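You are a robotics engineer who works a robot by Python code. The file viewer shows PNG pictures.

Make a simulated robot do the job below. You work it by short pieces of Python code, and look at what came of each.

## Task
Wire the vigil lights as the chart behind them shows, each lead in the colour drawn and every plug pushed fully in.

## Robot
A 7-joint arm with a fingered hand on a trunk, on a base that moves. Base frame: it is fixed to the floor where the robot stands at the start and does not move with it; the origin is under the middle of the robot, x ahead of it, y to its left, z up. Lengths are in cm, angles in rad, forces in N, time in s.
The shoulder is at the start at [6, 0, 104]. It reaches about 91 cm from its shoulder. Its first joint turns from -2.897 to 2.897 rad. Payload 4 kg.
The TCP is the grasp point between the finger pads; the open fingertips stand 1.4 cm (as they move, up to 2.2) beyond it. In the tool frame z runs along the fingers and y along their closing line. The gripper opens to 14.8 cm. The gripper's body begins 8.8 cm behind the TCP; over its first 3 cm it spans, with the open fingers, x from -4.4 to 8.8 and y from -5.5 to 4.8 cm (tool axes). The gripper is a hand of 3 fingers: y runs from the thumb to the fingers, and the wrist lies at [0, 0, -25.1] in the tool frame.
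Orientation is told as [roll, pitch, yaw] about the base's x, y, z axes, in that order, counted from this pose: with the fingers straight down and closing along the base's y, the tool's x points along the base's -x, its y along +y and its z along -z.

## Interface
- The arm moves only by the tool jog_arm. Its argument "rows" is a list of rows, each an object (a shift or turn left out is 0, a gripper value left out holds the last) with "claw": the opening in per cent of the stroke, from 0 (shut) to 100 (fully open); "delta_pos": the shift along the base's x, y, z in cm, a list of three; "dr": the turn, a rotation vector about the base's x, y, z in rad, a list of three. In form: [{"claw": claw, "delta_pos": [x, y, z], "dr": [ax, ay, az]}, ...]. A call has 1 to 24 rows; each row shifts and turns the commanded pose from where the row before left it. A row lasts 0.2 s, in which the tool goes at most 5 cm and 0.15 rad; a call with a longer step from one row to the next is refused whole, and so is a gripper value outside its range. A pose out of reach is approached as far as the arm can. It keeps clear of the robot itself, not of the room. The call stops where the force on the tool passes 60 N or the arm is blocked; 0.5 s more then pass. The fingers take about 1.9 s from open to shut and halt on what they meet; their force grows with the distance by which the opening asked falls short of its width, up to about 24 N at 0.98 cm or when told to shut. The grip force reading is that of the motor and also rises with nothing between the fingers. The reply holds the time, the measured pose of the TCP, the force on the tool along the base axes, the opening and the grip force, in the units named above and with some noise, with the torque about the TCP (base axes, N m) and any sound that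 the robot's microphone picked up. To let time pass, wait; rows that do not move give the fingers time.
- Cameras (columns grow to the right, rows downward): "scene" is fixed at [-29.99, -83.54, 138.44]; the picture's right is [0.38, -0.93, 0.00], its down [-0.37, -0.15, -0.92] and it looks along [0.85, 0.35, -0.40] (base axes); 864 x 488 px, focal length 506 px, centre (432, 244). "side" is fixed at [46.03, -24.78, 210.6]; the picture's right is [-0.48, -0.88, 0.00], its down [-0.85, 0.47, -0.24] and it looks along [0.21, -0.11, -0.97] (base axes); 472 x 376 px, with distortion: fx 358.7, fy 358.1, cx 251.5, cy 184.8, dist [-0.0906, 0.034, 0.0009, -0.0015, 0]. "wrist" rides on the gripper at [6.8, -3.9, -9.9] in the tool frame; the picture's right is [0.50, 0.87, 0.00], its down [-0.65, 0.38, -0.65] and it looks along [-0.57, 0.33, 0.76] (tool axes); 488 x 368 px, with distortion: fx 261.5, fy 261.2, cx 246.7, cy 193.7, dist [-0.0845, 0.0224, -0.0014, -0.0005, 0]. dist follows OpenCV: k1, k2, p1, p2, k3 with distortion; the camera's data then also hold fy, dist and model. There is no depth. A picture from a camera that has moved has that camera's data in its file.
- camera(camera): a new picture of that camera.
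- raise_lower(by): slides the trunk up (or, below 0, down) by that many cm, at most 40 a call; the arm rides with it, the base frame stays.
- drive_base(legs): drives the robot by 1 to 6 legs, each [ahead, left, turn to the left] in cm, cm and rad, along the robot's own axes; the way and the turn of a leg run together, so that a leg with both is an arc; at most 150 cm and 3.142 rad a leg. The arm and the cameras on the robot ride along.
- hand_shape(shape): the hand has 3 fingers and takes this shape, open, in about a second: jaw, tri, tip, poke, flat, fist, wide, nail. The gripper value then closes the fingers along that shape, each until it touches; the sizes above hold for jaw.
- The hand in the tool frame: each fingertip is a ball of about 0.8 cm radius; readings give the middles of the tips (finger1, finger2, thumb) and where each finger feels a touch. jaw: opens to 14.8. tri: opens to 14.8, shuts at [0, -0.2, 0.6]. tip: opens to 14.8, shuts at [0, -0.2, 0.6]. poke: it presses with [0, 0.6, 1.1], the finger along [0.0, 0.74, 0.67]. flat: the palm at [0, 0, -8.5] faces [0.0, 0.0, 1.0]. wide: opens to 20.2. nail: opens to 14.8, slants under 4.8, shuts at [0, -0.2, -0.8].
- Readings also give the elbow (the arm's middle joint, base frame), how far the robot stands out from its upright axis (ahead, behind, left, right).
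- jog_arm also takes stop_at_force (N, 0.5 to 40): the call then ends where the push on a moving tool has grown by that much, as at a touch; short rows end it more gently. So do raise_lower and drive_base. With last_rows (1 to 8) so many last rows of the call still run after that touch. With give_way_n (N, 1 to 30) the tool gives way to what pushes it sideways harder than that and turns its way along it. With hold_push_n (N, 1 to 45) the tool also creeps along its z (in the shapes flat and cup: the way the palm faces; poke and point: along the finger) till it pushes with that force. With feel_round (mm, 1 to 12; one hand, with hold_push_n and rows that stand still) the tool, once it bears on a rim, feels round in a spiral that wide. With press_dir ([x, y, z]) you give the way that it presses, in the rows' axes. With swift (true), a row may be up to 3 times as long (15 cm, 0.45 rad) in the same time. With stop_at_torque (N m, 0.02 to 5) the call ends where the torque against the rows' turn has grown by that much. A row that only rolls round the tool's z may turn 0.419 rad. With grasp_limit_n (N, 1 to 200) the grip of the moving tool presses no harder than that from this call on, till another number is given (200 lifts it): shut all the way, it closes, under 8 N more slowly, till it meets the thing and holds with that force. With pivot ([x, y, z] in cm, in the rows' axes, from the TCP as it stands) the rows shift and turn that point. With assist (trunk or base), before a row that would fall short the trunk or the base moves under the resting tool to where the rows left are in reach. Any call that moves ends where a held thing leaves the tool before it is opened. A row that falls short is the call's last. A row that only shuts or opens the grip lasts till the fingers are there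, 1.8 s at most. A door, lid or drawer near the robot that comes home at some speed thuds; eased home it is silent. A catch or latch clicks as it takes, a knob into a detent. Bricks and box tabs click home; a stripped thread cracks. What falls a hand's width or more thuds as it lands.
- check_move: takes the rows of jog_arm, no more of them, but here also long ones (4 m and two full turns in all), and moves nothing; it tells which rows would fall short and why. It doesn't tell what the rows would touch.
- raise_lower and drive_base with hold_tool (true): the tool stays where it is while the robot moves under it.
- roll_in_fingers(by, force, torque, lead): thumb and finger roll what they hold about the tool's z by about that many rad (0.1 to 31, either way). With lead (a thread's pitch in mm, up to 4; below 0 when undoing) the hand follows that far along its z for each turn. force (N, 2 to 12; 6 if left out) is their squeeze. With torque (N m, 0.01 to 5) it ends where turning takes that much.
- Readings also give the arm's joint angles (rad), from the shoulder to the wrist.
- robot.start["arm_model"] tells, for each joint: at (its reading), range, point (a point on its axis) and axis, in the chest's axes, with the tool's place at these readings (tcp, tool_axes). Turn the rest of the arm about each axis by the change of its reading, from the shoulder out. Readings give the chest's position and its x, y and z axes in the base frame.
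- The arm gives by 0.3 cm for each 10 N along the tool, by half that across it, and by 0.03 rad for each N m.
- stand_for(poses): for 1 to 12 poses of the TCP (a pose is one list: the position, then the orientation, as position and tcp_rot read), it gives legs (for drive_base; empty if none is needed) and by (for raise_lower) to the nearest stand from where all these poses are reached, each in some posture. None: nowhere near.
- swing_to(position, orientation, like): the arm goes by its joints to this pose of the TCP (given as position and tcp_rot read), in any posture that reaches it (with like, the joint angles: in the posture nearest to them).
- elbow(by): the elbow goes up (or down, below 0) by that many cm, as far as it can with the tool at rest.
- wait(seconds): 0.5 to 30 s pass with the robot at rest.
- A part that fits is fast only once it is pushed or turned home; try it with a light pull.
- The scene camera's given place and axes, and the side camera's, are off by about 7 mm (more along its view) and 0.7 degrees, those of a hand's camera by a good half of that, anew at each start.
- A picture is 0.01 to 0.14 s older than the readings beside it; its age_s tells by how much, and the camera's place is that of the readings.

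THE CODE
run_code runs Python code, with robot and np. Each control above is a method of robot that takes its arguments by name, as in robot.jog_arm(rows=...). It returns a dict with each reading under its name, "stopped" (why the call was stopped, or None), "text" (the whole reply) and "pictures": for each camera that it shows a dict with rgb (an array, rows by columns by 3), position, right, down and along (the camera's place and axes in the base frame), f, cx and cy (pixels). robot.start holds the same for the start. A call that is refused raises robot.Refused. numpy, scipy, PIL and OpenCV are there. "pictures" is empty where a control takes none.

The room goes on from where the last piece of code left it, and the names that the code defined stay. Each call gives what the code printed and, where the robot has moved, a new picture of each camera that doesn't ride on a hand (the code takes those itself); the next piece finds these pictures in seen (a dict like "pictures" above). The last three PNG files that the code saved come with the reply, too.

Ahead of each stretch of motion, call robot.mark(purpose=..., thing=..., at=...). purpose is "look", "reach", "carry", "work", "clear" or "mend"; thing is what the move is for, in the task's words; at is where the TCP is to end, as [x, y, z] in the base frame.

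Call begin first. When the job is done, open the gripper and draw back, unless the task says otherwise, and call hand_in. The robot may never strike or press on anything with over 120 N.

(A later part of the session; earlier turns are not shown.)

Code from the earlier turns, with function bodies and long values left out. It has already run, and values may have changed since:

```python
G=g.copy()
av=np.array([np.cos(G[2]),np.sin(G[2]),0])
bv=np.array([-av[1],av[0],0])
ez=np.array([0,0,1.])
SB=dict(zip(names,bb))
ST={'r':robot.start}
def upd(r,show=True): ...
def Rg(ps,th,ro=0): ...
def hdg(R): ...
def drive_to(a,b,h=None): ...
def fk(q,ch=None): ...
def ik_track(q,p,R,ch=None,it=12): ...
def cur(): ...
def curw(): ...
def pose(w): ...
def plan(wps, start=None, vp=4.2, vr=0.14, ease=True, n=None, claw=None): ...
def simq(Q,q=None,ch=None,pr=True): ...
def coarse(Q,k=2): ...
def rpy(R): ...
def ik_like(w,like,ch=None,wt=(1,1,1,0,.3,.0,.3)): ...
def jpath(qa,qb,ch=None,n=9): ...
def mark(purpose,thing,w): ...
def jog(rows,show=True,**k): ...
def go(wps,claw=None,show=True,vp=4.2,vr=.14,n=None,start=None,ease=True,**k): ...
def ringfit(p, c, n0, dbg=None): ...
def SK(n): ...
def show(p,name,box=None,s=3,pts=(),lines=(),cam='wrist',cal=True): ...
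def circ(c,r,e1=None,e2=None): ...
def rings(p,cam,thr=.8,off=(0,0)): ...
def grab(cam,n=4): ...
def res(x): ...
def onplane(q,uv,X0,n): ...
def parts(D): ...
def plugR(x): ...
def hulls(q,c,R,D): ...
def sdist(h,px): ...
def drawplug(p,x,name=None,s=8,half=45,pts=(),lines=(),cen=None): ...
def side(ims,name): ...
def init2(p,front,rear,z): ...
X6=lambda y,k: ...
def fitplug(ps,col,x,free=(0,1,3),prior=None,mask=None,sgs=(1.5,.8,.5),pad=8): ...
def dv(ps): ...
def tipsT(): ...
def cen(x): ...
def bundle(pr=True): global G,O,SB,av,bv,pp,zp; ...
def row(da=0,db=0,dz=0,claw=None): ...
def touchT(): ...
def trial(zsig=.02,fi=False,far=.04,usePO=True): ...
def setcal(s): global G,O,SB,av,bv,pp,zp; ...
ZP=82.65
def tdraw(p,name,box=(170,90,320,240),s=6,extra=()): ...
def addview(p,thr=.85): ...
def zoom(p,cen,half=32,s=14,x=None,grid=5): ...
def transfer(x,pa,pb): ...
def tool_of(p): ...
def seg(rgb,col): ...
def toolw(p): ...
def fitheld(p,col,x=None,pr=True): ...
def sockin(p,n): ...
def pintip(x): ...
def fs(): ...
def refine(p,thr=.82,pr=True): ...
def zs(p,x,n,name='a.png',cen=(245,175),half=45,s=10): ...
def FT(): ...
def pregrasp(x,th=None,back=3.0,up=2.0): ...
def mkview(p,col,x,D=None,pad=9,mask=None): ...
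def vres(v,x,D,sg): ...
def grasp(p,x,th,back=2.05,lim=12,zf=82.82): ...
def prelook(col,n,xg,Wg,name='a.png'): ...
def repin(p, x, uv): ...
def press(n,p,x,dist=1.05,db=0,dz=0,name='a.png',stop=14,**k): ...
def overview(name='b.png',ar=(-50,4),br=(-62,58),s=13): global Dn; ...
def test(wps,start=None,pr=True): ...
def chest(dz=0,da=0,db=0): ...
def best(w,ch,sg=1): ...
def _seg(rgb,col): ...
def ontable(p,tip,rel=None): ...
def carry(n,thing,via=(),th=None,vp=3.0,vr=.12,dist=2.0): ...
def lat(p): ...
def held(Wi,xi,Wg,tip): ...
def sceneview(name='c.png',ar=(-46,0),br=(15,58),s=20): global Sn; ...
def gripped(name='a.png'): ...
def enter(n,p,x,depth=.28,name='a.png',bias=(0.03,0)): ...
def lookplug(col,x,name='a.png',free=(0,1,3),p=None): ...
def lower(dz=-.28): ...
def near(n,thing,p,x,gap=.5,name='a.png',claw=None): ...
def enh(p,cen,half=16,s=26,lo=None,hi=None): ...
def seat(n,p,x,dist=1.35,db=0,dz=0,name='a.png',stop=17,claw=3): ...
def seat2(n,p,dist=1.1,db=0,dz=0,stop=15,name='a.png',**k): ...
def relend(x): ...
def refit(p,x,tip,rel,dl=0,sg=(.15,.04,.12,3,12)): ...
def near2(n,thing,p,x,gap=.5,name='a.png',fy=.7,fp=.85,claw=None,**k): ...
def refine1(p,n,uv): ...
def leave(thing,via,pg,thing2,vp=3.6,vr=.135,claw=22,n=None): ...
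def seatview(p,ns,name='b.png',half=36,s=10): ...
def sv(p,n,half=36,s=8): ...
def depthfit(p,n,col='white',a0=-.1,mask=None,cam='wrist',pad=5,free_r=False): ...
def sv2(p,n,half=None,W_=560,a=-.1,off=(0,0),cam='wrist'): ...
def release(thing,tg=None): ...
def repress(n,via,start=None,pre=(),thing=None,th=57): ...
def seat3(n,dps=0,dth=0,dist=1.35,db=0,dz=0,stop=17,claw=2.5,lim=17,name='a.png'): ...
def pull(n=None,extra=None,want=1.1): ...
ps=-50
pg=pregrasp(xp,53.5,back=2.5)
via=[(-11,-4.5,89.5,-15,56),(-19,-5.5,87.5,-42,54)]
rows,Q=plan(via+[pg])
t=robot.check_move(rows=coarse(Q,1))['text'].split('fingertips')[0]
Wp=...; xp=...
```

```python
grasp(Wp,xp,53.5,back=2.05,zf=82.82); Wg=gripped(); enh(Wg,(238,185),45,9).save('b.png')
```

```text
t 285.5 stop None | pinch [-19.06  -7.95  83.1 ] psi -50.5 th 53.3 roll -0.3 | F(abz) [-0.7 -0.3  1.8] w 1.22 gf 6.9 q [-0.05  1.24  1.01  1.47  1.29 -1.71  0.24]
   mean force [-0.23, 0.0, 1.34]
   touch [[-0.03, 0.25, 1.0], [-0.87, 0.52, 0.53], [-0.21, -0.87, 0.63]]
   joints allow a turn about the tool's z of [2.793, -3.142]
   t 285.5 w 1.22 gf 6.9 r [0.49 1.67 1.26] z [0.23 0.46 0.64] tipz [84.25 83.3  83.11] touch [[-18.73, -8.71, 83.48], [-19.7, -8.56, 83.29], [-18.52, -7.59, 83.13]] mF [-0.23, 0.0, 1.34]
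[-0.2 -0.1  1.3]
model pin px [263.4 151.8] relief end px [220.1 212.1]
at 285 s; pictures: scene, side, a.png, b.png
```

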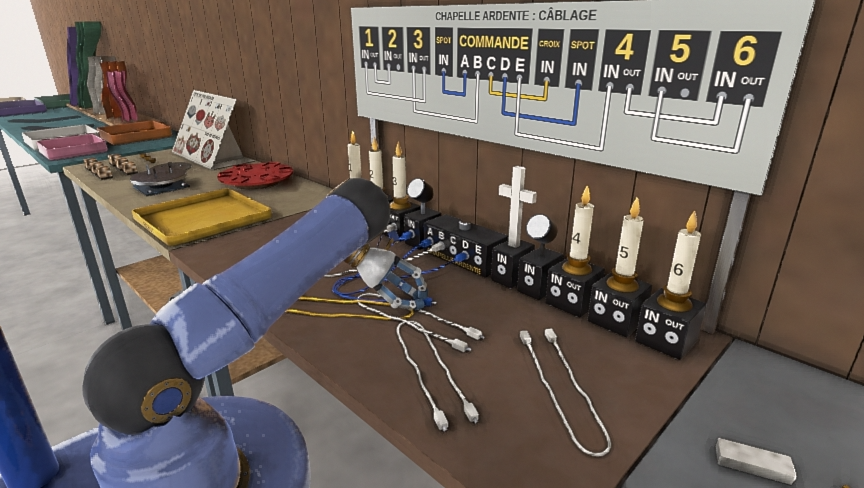

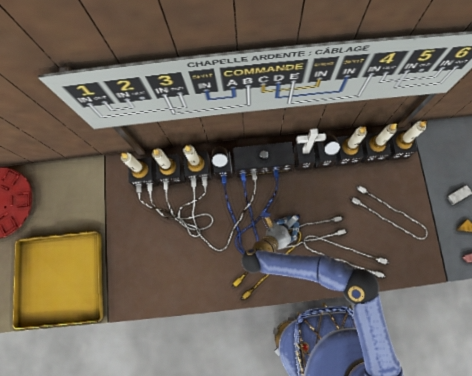

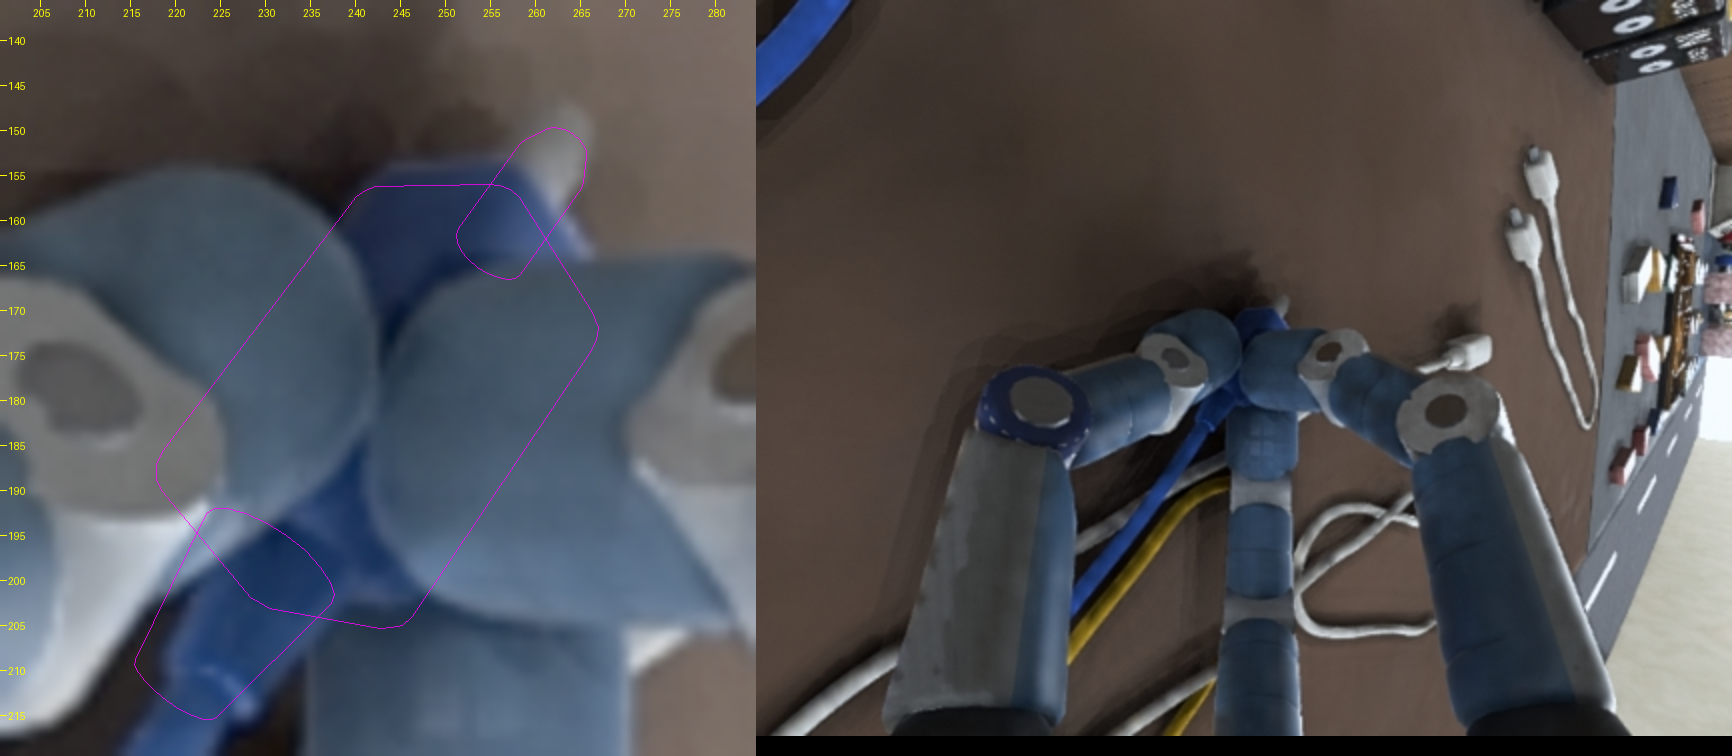

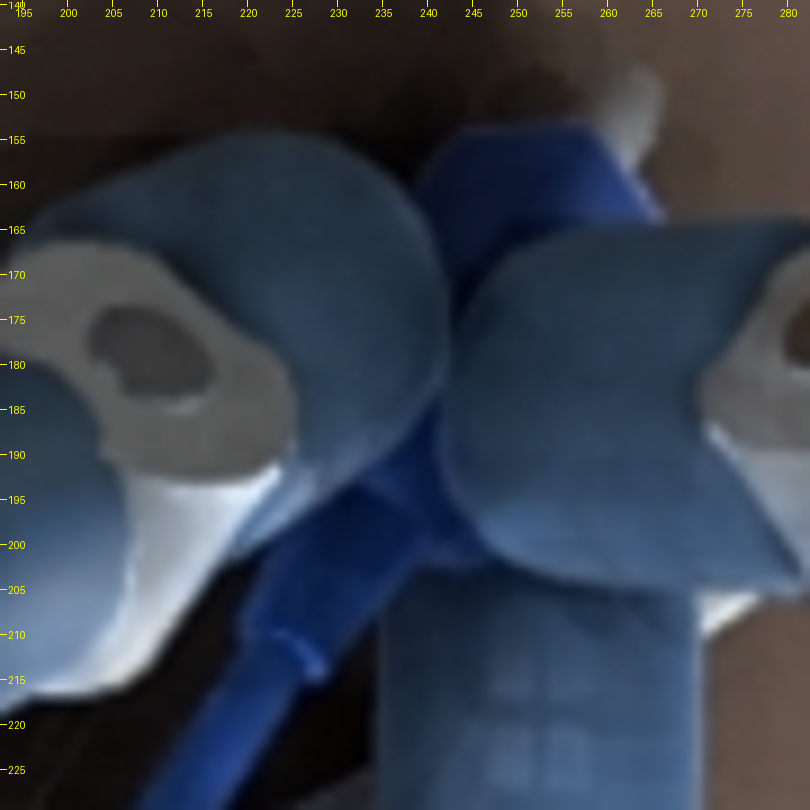

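```python
print(toolw(Wg).round(2)); d=.33*dv(-50.5)
r=jog([row(claw=14.5),row(d[0]*.6,d[1]*.6,-.16),row(d[0]*.4,d[1]*.4,-.1,claw=5),row(),row(),row(),row()],grasp_limit_n=12); fs(); print(FT())
Wg=gripped(); enh(Wg,(238,185),45,9).save('b.png'); print(toolw(Wg).round(2))
```

```text
[-19.02  -7.91  82.94 -50.56  53.34  -0.34]
t 288.2 stop None | pinch [-18.76  -8.16  82.97] psi -50.7 th 53.3 roll -0.4 | F(abz) [-0.5  0.2  3.7] w 1.02 gf 7.3 q [-0.05  1.25  1.    1.46  1.29 -1.7   0.23]
   mean force [-0.94, 0.94, 3.54]
   touch [[0.32, 0.33, 1.2], [-0.92, 0.54, 0.61], [-0.24, -0.71, 0.61]]
   joints allow a turn about the tool's z of [2.793, -3.142]
   t 288.2 w 1.02 gf 7.3 r [0.77 1.53 1.16] z [0.32 0.61 0.64] tipz [84.3  83.17 83.01] touch [[-18.13, -9.13, 83.51], [-19.42, -8.82, 83.09], [-18.33, -7.91, 83.05]] mF [-0.94, 0.94, 3.54]
[-1.2  0.5  3.5]
model pin px [264.7 151.7] relief end px [221.5 212.4]
[-18.81  -8.15  82.83 -50.65  53.39  -0.35]
at 288 s; pictures: scene, side, a.png, b.png
```

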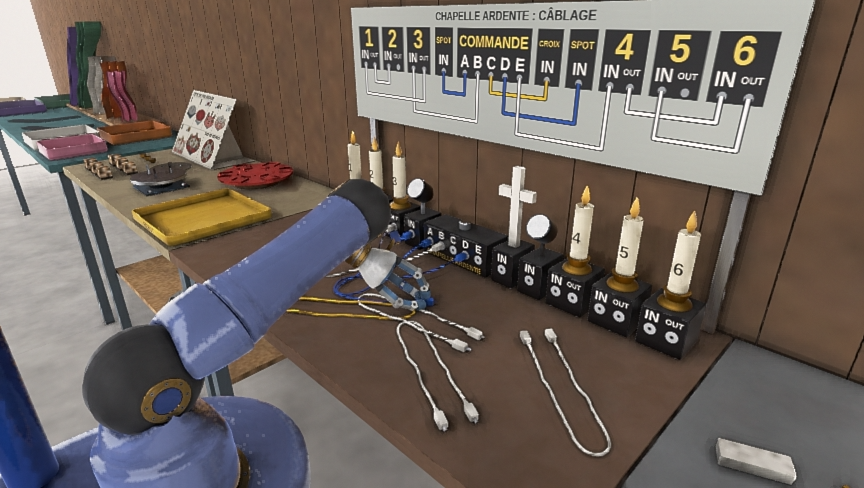

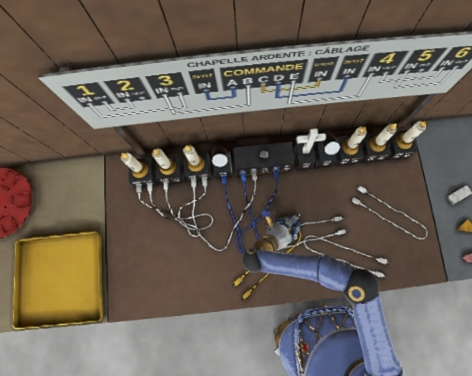

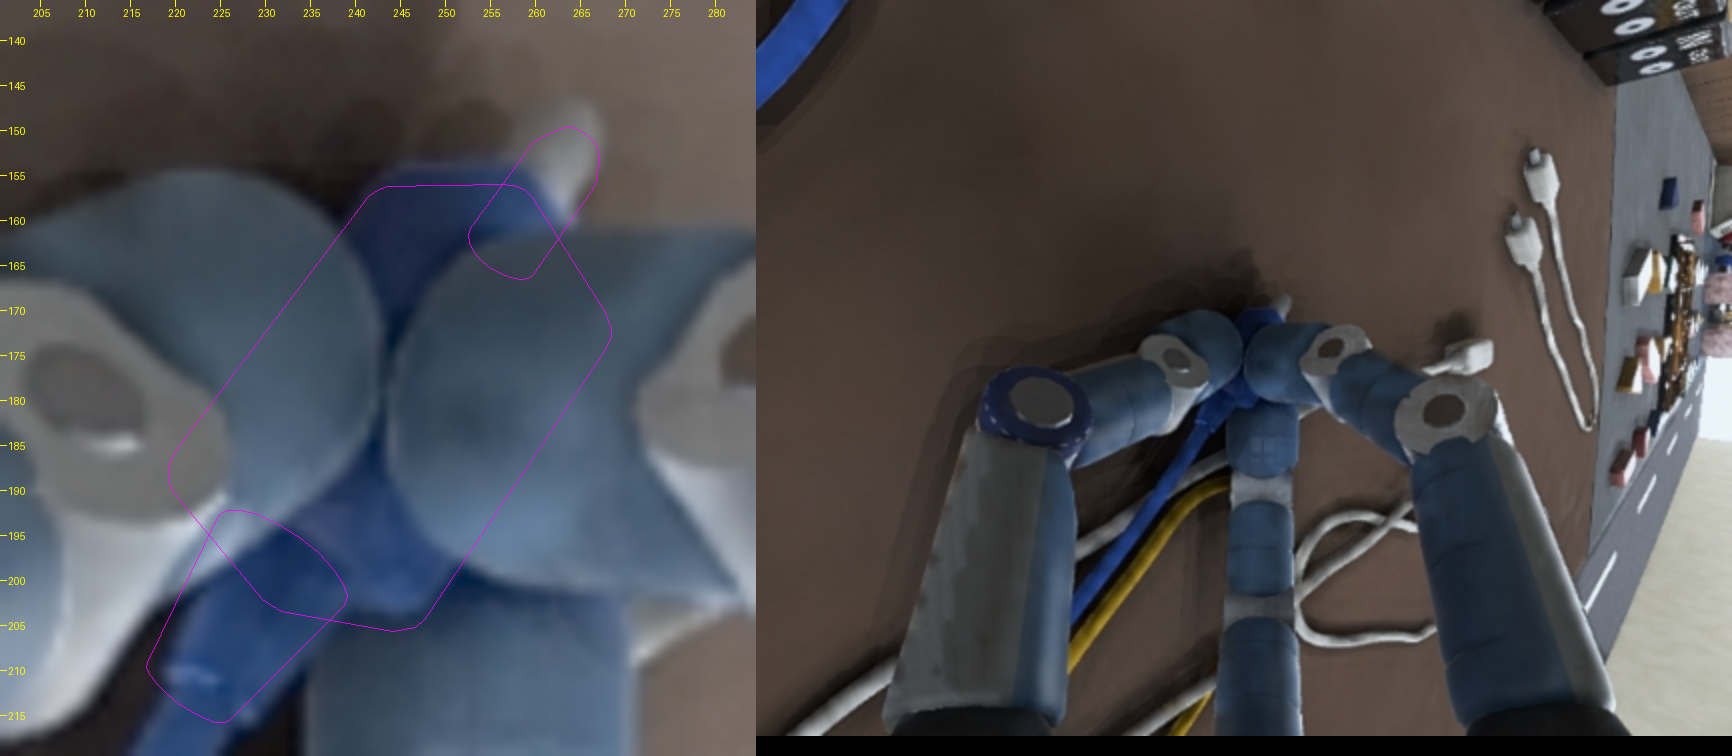

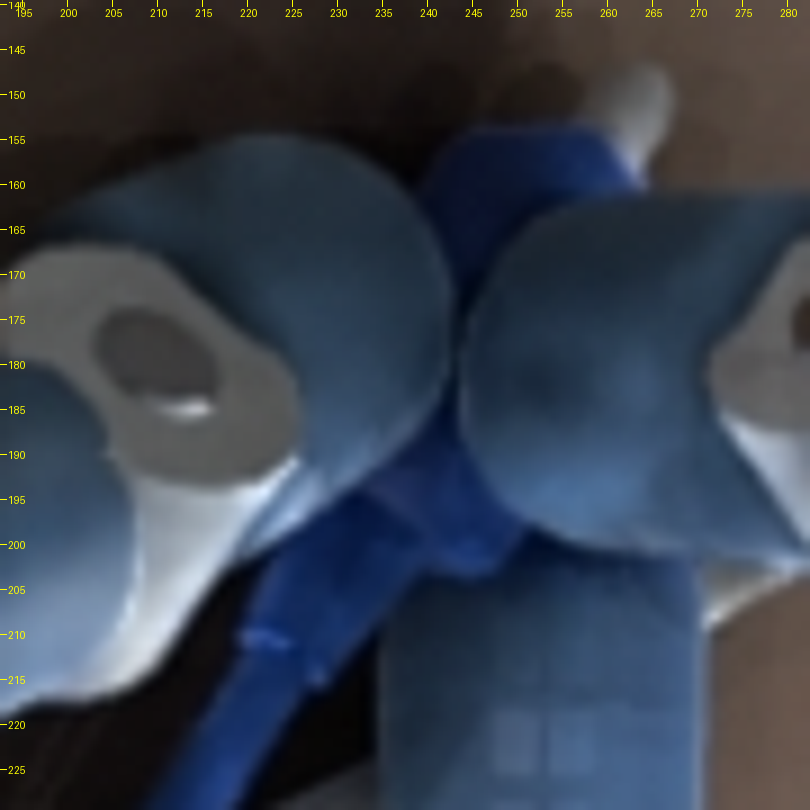

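```python
def carry(n,thing,via=(),th=None,vp=3.0,vr=.12,dist=2.0,claw=None):
    w=curw(); w[3]+=360*np.round((ST['psi']-w[3])/360); th=ST['thg'] if th is None else th
    tgt=(-3.2-dist,SB[n]-.15,G[3]+.45,0,th); mark('carry',thing,tgt)
    w1=w.copy(); w1[2]+=.9
    rows,Q=plan(list(via)+[tgt],start=w1,vp=vp,vr=vr); rows=([row(dz=.1,claw=claw),row(dz=.3)] if claw is not None else [row(dz=.4)])+[row(dz=.6)]+rows+[row(),row(),row()]
    while len(rows)>24:
        k=min(24,len(rows)-6); r=jog(rows[:k],False); rows=rows[k:]
        if r['stopped']: upd(r); fs(); return r
    r=jog(rows); ST['psi']=0; fs(); return r
xg=ontable(Wg,(264.7,148.3),(223.5,212.3)); print(xg.round(2))
w=curw()
carry('SR','blue lead, plug for right SPOT',via=[(w[0]+1.2,w[1]-1.6,85.3,-48,53.5),(-10.5,-20.5,86.8,-22,56)],th=57,vp=2.5,claw=2.6)
Wi,xi=prelook('blue','SR',xg,Wg)
```

```text
pin from pinch: along 3.34 left 0.10 down 0.25 yaw 3.1
[-17.28  -9.93  82.58 -47.55   0.     0.  ]
t 291.7 stop None | pinch [ -5.21 -22.87  86.37] psi -0.2 th 57.2 roll 0.1 | F(abz) [-0.1  0.4 -0.3] w 0.86 gf 8.0 q [ 0.62  1.07  0.96  1.73  0.67 -0.65 -0.23]
   mean force [0.42, 0.35, -0.23]
   touch [[-0.28, -0.04, 0.76], [-0.81, 0.48, 0.55], [-0.25, -0.79, 0.61]]
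   joints allow a turn about the tool's z of [4.189, -6.283]
   t 291.7 w 0.86 gf 8.0 r [0.34 1.53 1.16] z [0.35 0.61 0.64] tipz [87.36 86.57 86.43] touch [[-4.85, -22.98, 86.64], [-5.14, -23.69, 86.58], [-5.16, -22.31, 86.43]] mF [0.42, 0.35, -0.23]
refine ['SR'] [ 0.   -0.02  0.02] res 0.03
as gripped [ -2.85 -22.76  86.45   2.78   3.95   0.17] pin [ -1.85 -22.72  86.52] socket -22.52 85.95 pin px [264.7 148.3]
at 292 s; pictures: scene, side, a.png
```

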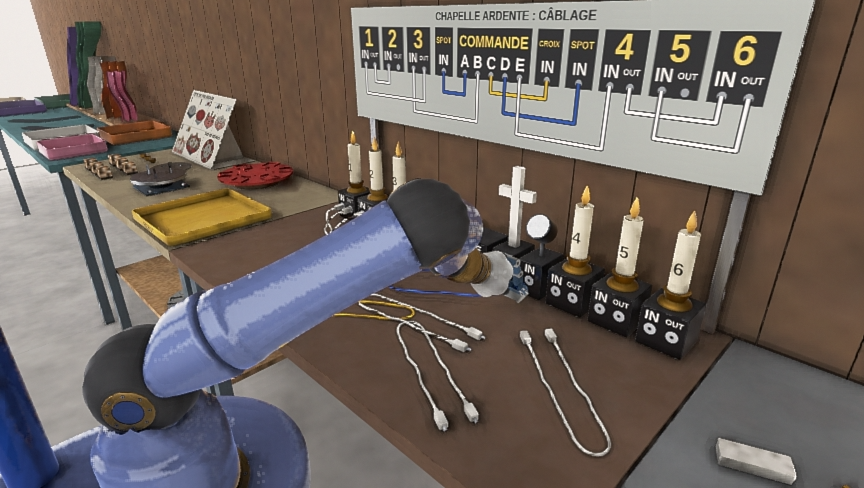

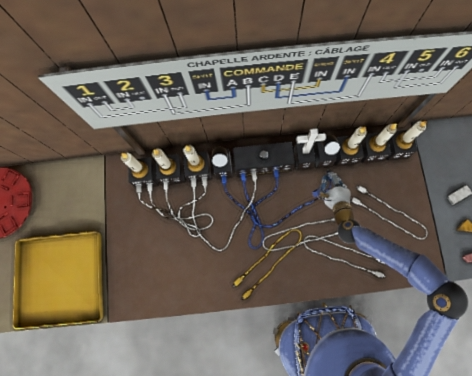

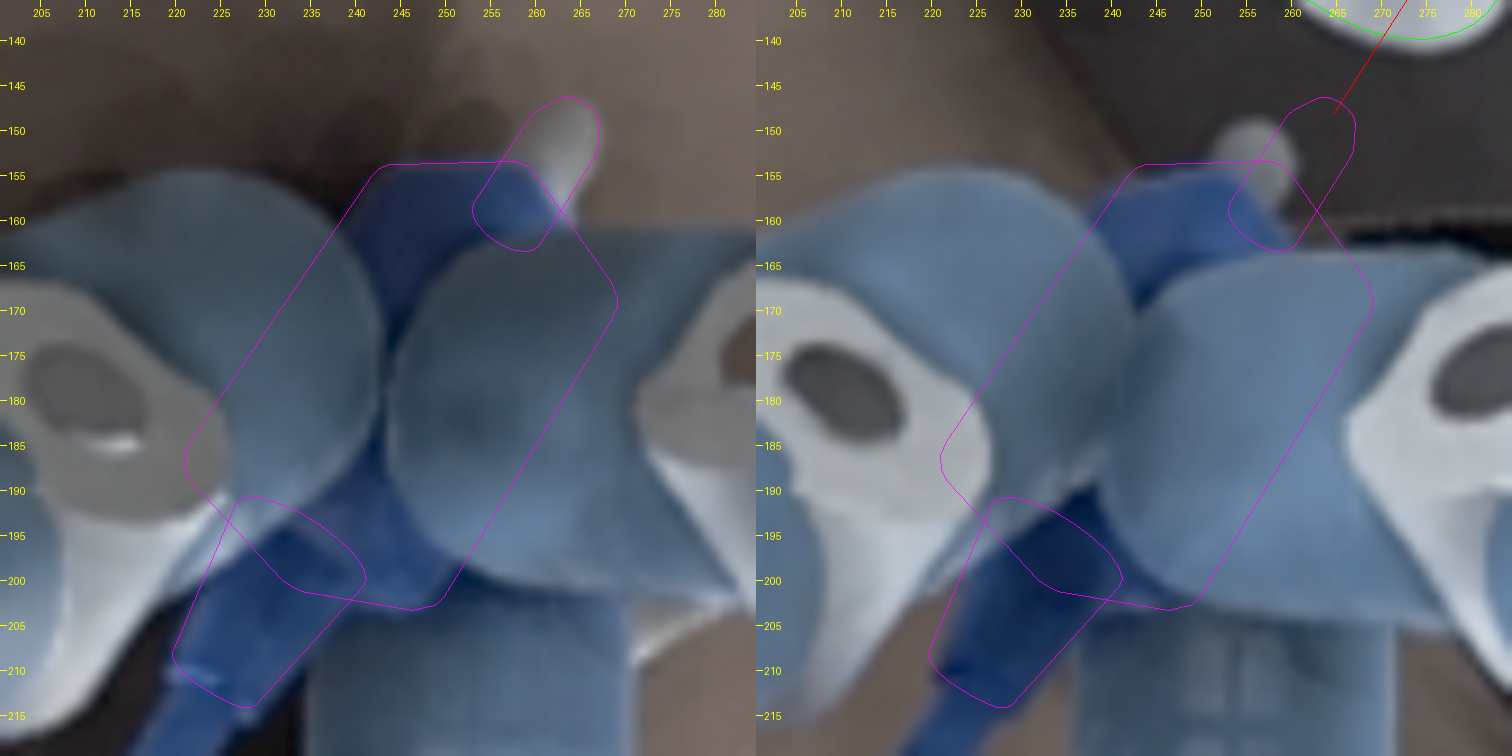

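```python
print(lat(Wi)-lat(Wg)); xi=refit(Wi,xi,(257.3,150.6),(225,212.7),dl=0.0)
Wn,xn=near2('SR','blue lead into right SPOT',Wi,xi); enh(Wn,(256,150),18,22).save('b.png')
```

```text
0.0428108891324554
change slide/lat/up/yaw/pitch [-0.1   0.   -0.04 -0.53 -8.46] pose [ -2.95 -22.79  86.06   2.25  -4.52   0.17] pin [ -1.95 -22.75  85.98] +- [0.04 0.04 0.06] from pinch [ 3.25  0.05 -0.56] res [ 0.  -0.1  0.1 -0. ]
shift [ 1.42  0.32 -0.25] turn -1.6 3.8
t 292.9 stop None | pinch [ -3.74 -22.43  86.04] psi -1.8 th 61.1 roll 0.2 | F(abz) [-0.  -0.8  0. ] w 0.86 gf 8.4 q [ 0.6   1.14  0.97  1.7   0.55 -0.72 -0.17]
   touch [[-0.18, 0.03, 0.54], [-0.85, 0.41, 0.56], [-0.23, -0.82, 0.61]]
   joints allow a turn about the tool's z of [4.189, -6.283]
   t 292.9 w 0.86 gf 8.4 r [0.34 1.53 1.16] z [0.35 0.61 0.64] tipz [87.05 86.25 86.11] touch [[-3.54, -22.55, 86.55], [-3.73, -23.21, 86.19], [-3.68, -21.83, 86.1]] mF None
refine ['X', 'SR'] [-0.01  0.06  0.08] res 0.55
plug [ -1.46 -22.53  85.71   0.75  -0.86   0.1 ] pin [ -0.46 -22.52  85.69] socket -22.52 85.95 pin px [257.3 150.6] rel px [225.1 212.7]
at 293 s; pictures: scene, side, a.png, b.png
```

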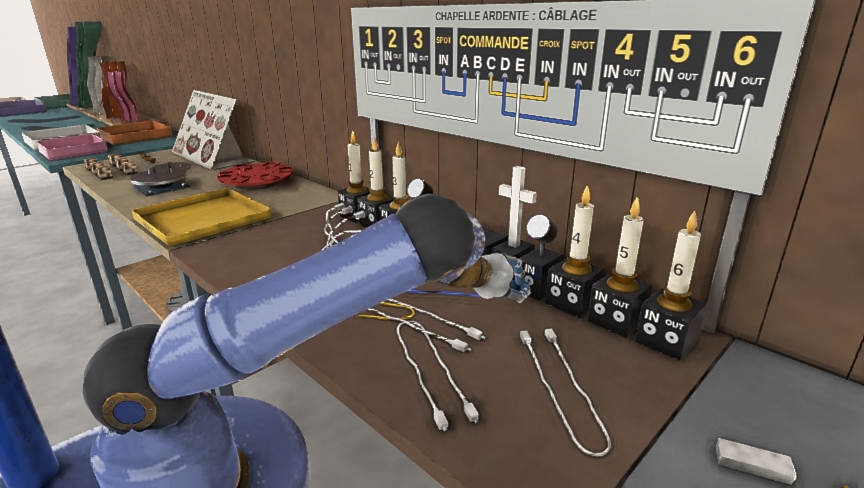

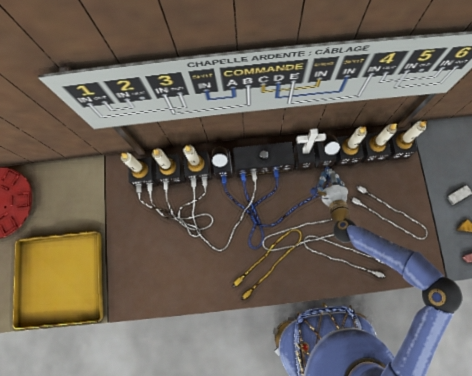

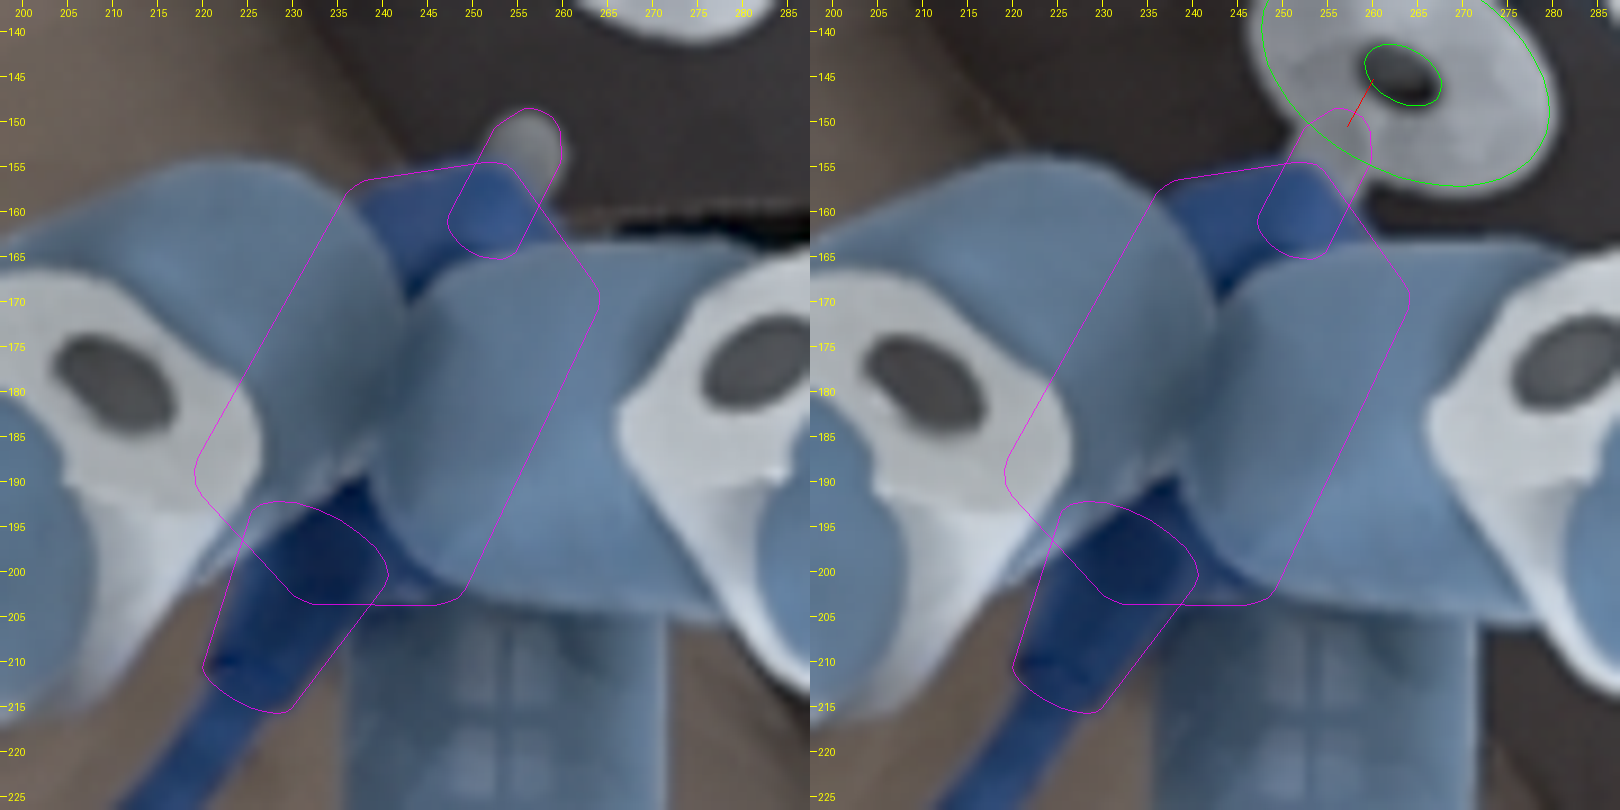

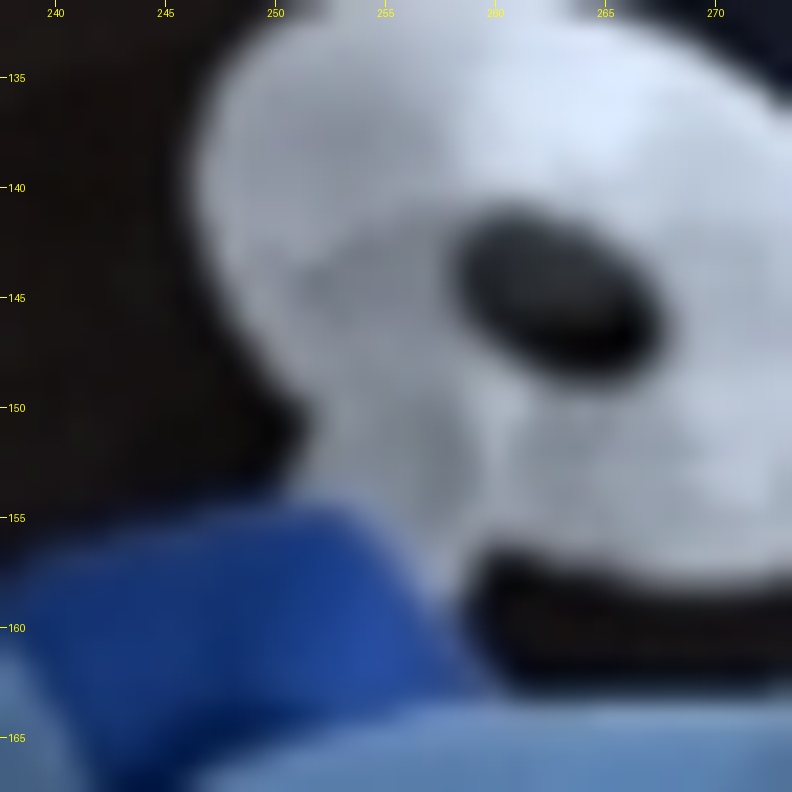

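```python
Wn2=refine1(Wn,'SR',(262.8,145.0)); xn2=transfer(xi,Wi,Wn2); xn2=repin(Wn2,xn2,(257.6,150.6))
We,xe=enter('SR',Wn2,xn2,bias=(0.0,0.02)); side([enh(We,(255,153),18,22)],'b.png')
```

```text
refine1 [ 0.01 -0.01  0.03]
shift [0.45 0.01 0.22]
t 294.9 stop None | pinch [ -3.23 -22.46  86.29] psi -1.7 th 61.1 roll 0.1 | F(abz) [-2.5  0.   1.1] w 1.01 gf 11.8 q [ 0.58  1.14  0.96  1.67  0.56 -0.7  -0.18]
   mean force [-2.88, 2.06, 0.67]
   touch [[-0.26, 0.24, 0.94], [-0.82, 0.31, 0.62], [-0.21, -0.81, 0.59]]
   joints allow a turn about the tool's z of [4.189, -6.283]
   t 294.9 w 1.01 gf 11.8 r [0.36 1.35 1.25] z [0.28 0.62 0.44] tipz [87.36 86.48 86.42] touch [[-2.67, -22.82, 86.63], [-3.17, -23.14, 86.39], [-3.18, -21.87, 86.38]] mF [-2.88, 2.06, 0.67]
F [-3.5  0.8  0.7]
refine ['X', '4O'] [0.1  0.07 0.14] res 0.58
pin [  0.11 -22.45  86.09]
at 295 s; pictures: scene, side, a.png, b.png
```

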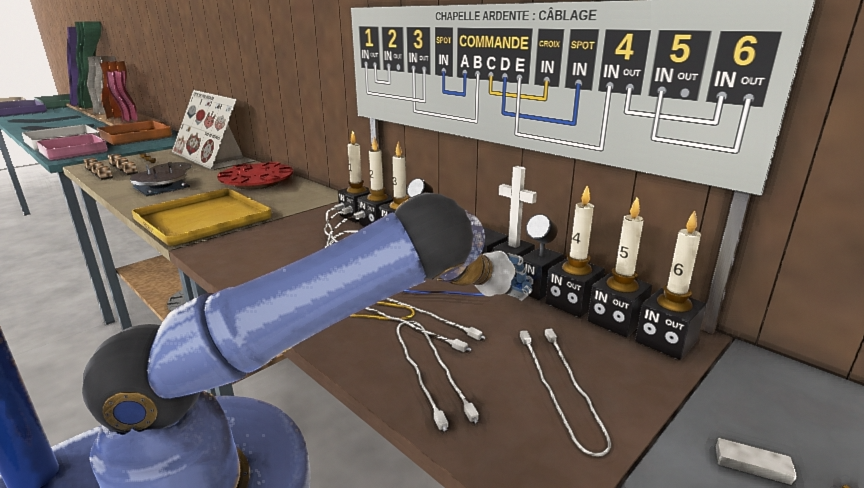

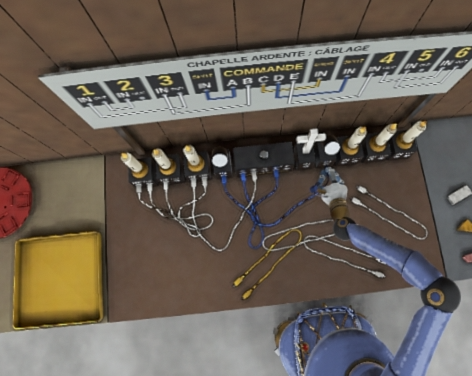

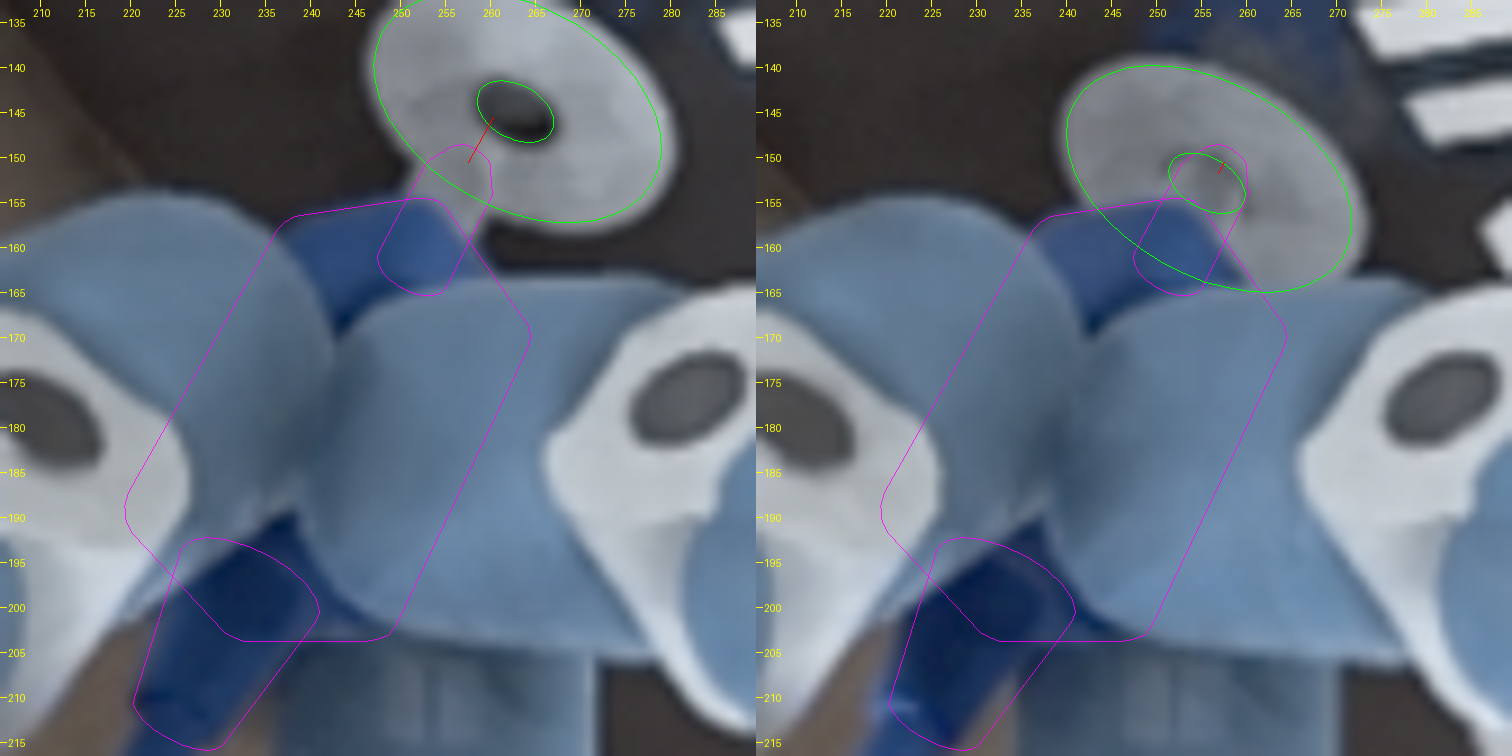

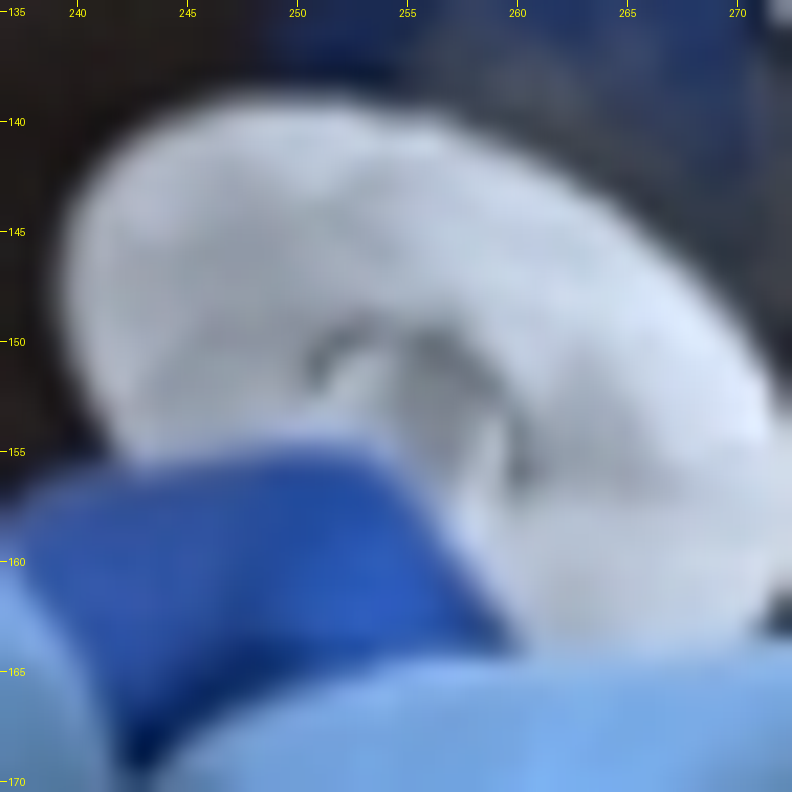

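```python
Ws=seat3('SR',dist=1.45,dz=.02,db=.03,claw=.4)
```

```text
t 298.4 stop None | pinch [ -2.23 -22.52  86.3 ] psi -1.6 th 61.0 roll 0.1 | F(abz) [-16.4  -0.8   3.6] w 1.07 gf 17.4 q [ 0.56  1.14  0.94  1.62  0.59 -0.68 -0.2 ]
   mean force [-15.48, 5.36, 4.37]
   touch [[-0.2, 0.01, 0.97], [-0.92, 0.4, 0.54], [-0.21, -0.8, 0.44]]
   joints allow a turn about the tool's z of [4.189, -6.283]
   heard snap
   t 298.4 w 1.07 gf 17.4 r [0.14 1.46 1.17] z [0.12 0.5  0.51] tipz [87.25 86.48 86.4 ] touch [[-1.66, -22.64, 86.57], [-2.27, -23.33, 86.41], [-2.31, -21.93, 86.47]] mF [-15.48, 5.36, 4.37]
F [-16.3  -1.1   4.4] heard snap
refine ['X', '4I', '4O'] [0.07 0.13 0.05] res 0.25
pull [0.5 0.9 2.8] [2.  0.1 3. ] None [ -2.43 -22.46  86.34  -1.72  61.48   0.17]
at 300 s; pictures: scene, side, a.png
```

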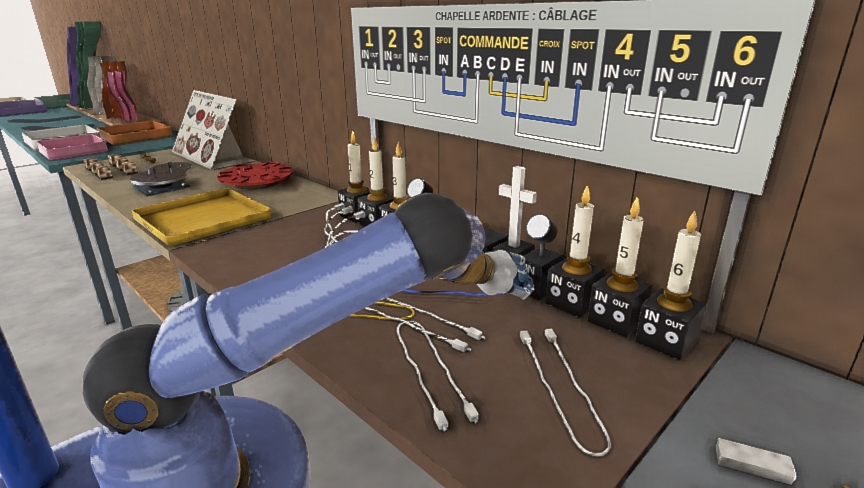

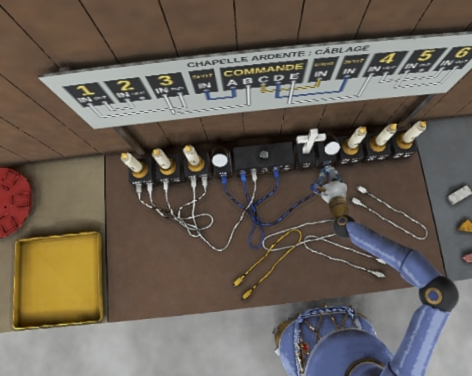

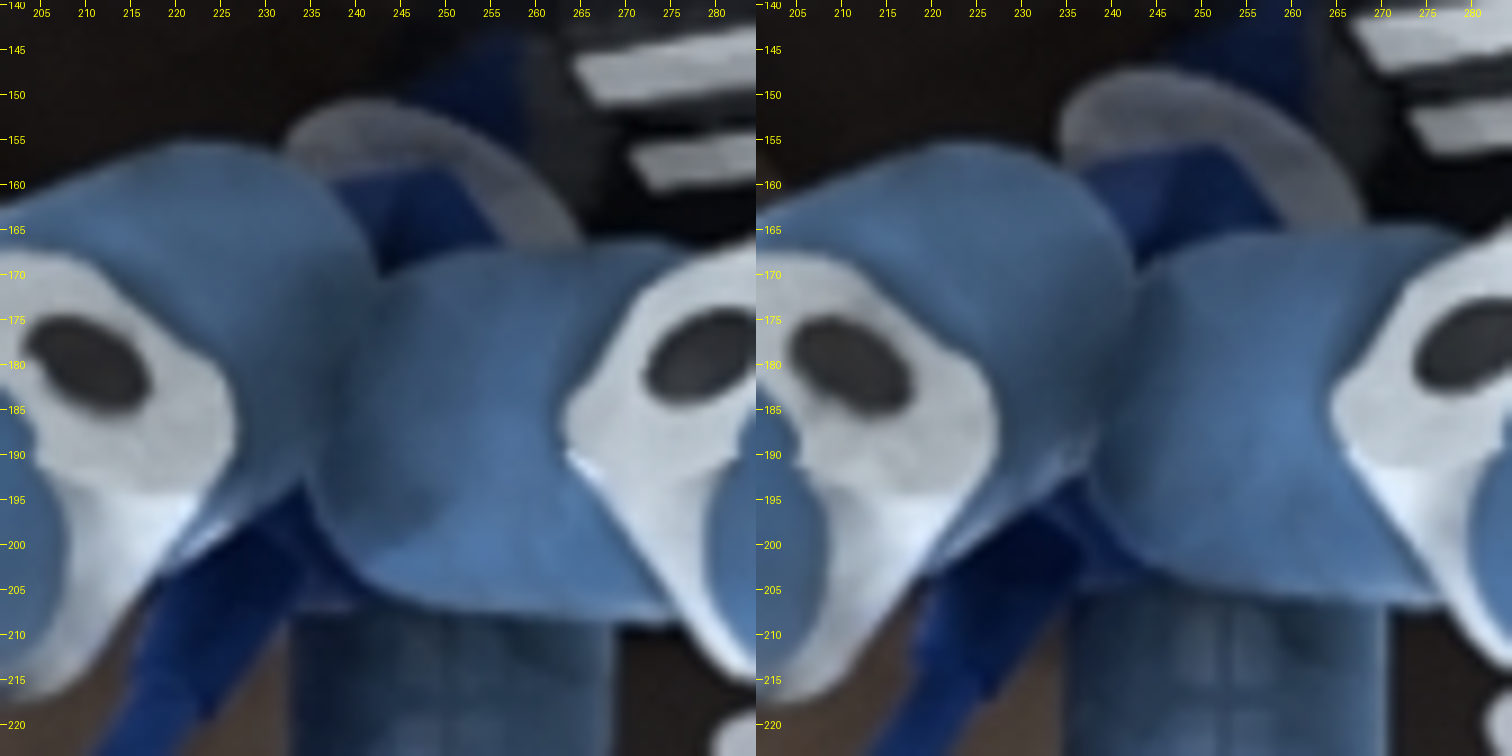

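```python
_=overview('b.png',ar=(-46,2),br=(-62,-8),s=18); _=sceneview('c.png',ar=(-46,0),br=(-62,-8),s=18)
```

```text
at 300 s; pictures: b.png, c.png
```

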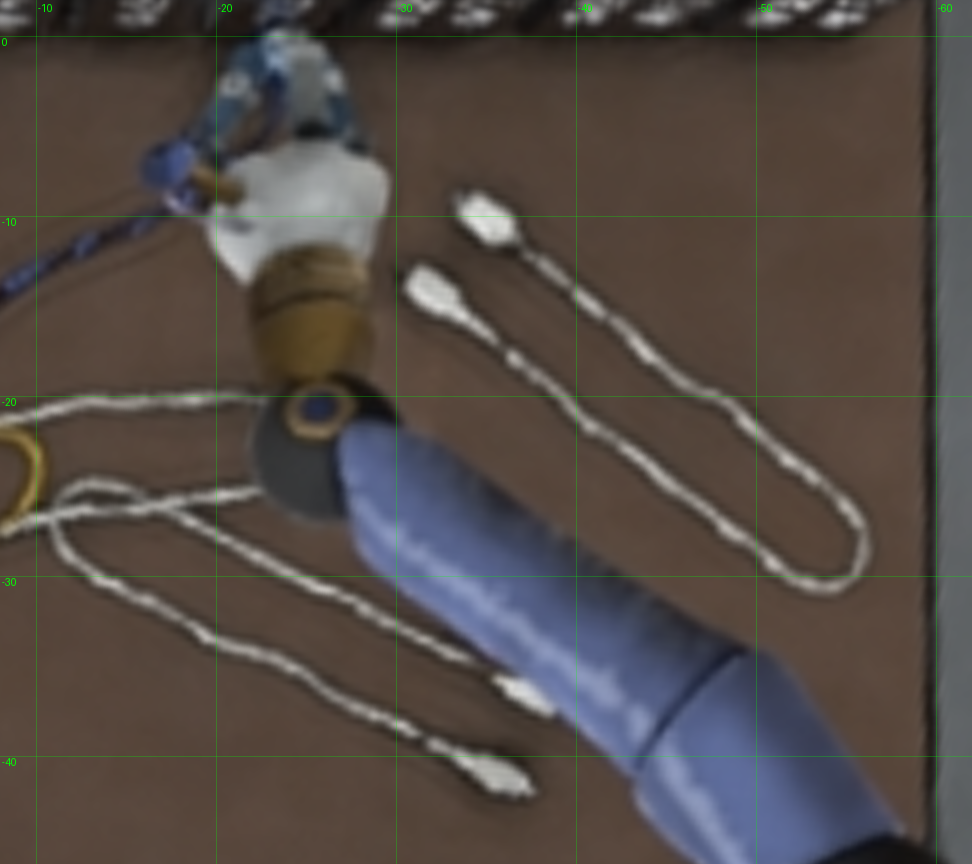

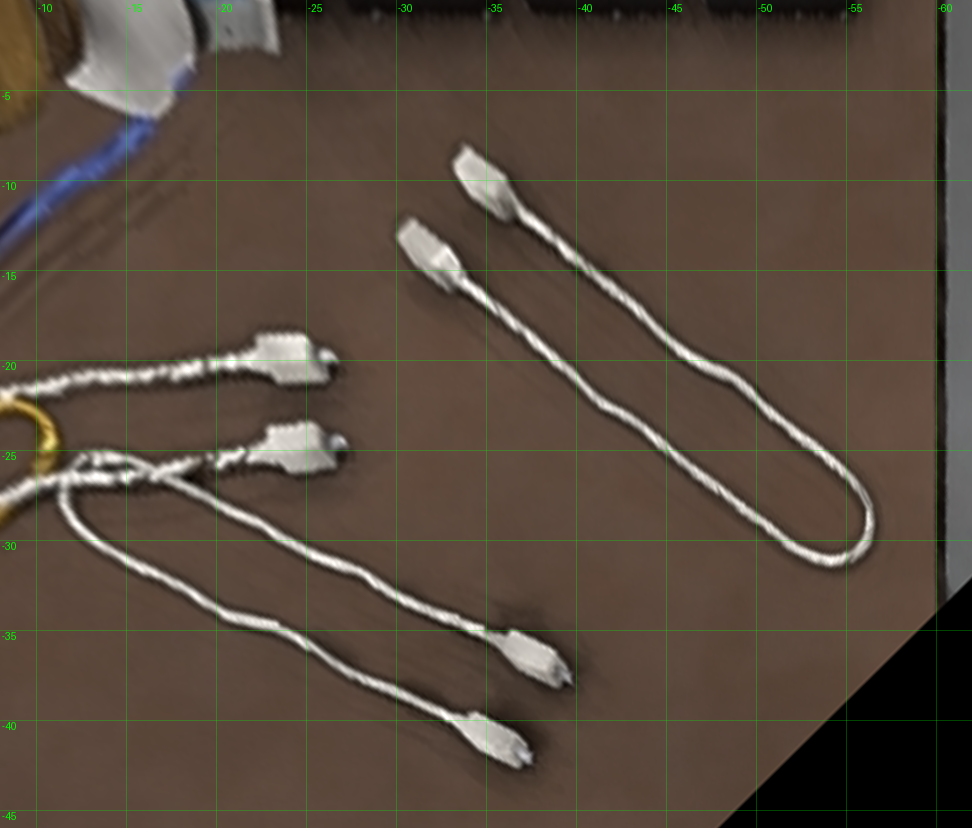

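```python
ps=50; xp=np.array([*(np.array([-10.15,-34.9])+1.3*dv(ps)),ZP,ps,0,0]); pg=pregrasp(xp,54,back=2.5); print(np.round(pg,1))
via=[(-8.5,-27,89.5,12,57),(-12.5,-36,87.5,40,54.5)]
ST['psi']=curw()[3]; Q=test(via+[pg]); gp=xp[:2]-2.05*dv(ps)
Q=test(via+[pg,(*gp,82.8,ps,54),(gp[0]-.3,gp[1]-1,85.5,ps-5,54),(-10,-49,87.5,15,56),(-5.2,-53.3,86.4,0,57),(-2,-53.2,86.3,-2,61)],pr=False); print(simq(Q,pr=False).round(2))
```

```text
[-12.2 -37.4  84.9  50.   54. ]
0 [ -2.4 -22.5  86.3  -1.7  61.5   0.2] [ 0.57  1.15  0.95  1.64  0.56 -0.69 -0.18] 0.000 elb [-47. -39. 116.]
3 [ -9.2 -28.   89.5  15.   56.6   0. ] [ 0.9   0.97  0.99  1.83  0.5  -0.24 -0.29] 0.000 elb [-55. -45. 121.]
6 [-12.5 -35.7  87.7  38.3  54.6   0. ] [ 1.07  1.08  0.94  1.56  0.27  0.43 -0.48] 0.000 elb [-58. -50. 118.]
8 [-12.2 -37.4  84.9  50.   54.    0. ] [ 1.    1.21  0.9   1.29  0.18  0.74 -0.58] 0.000 elb [-55. -50. 114.]
8 rows; every row is in reach

16 rows; every row is in reach

[ 0.93  1.22  0.83  1.24  0.42 -0.02 -0.27]
at 300 s; pictures: scene, side
```

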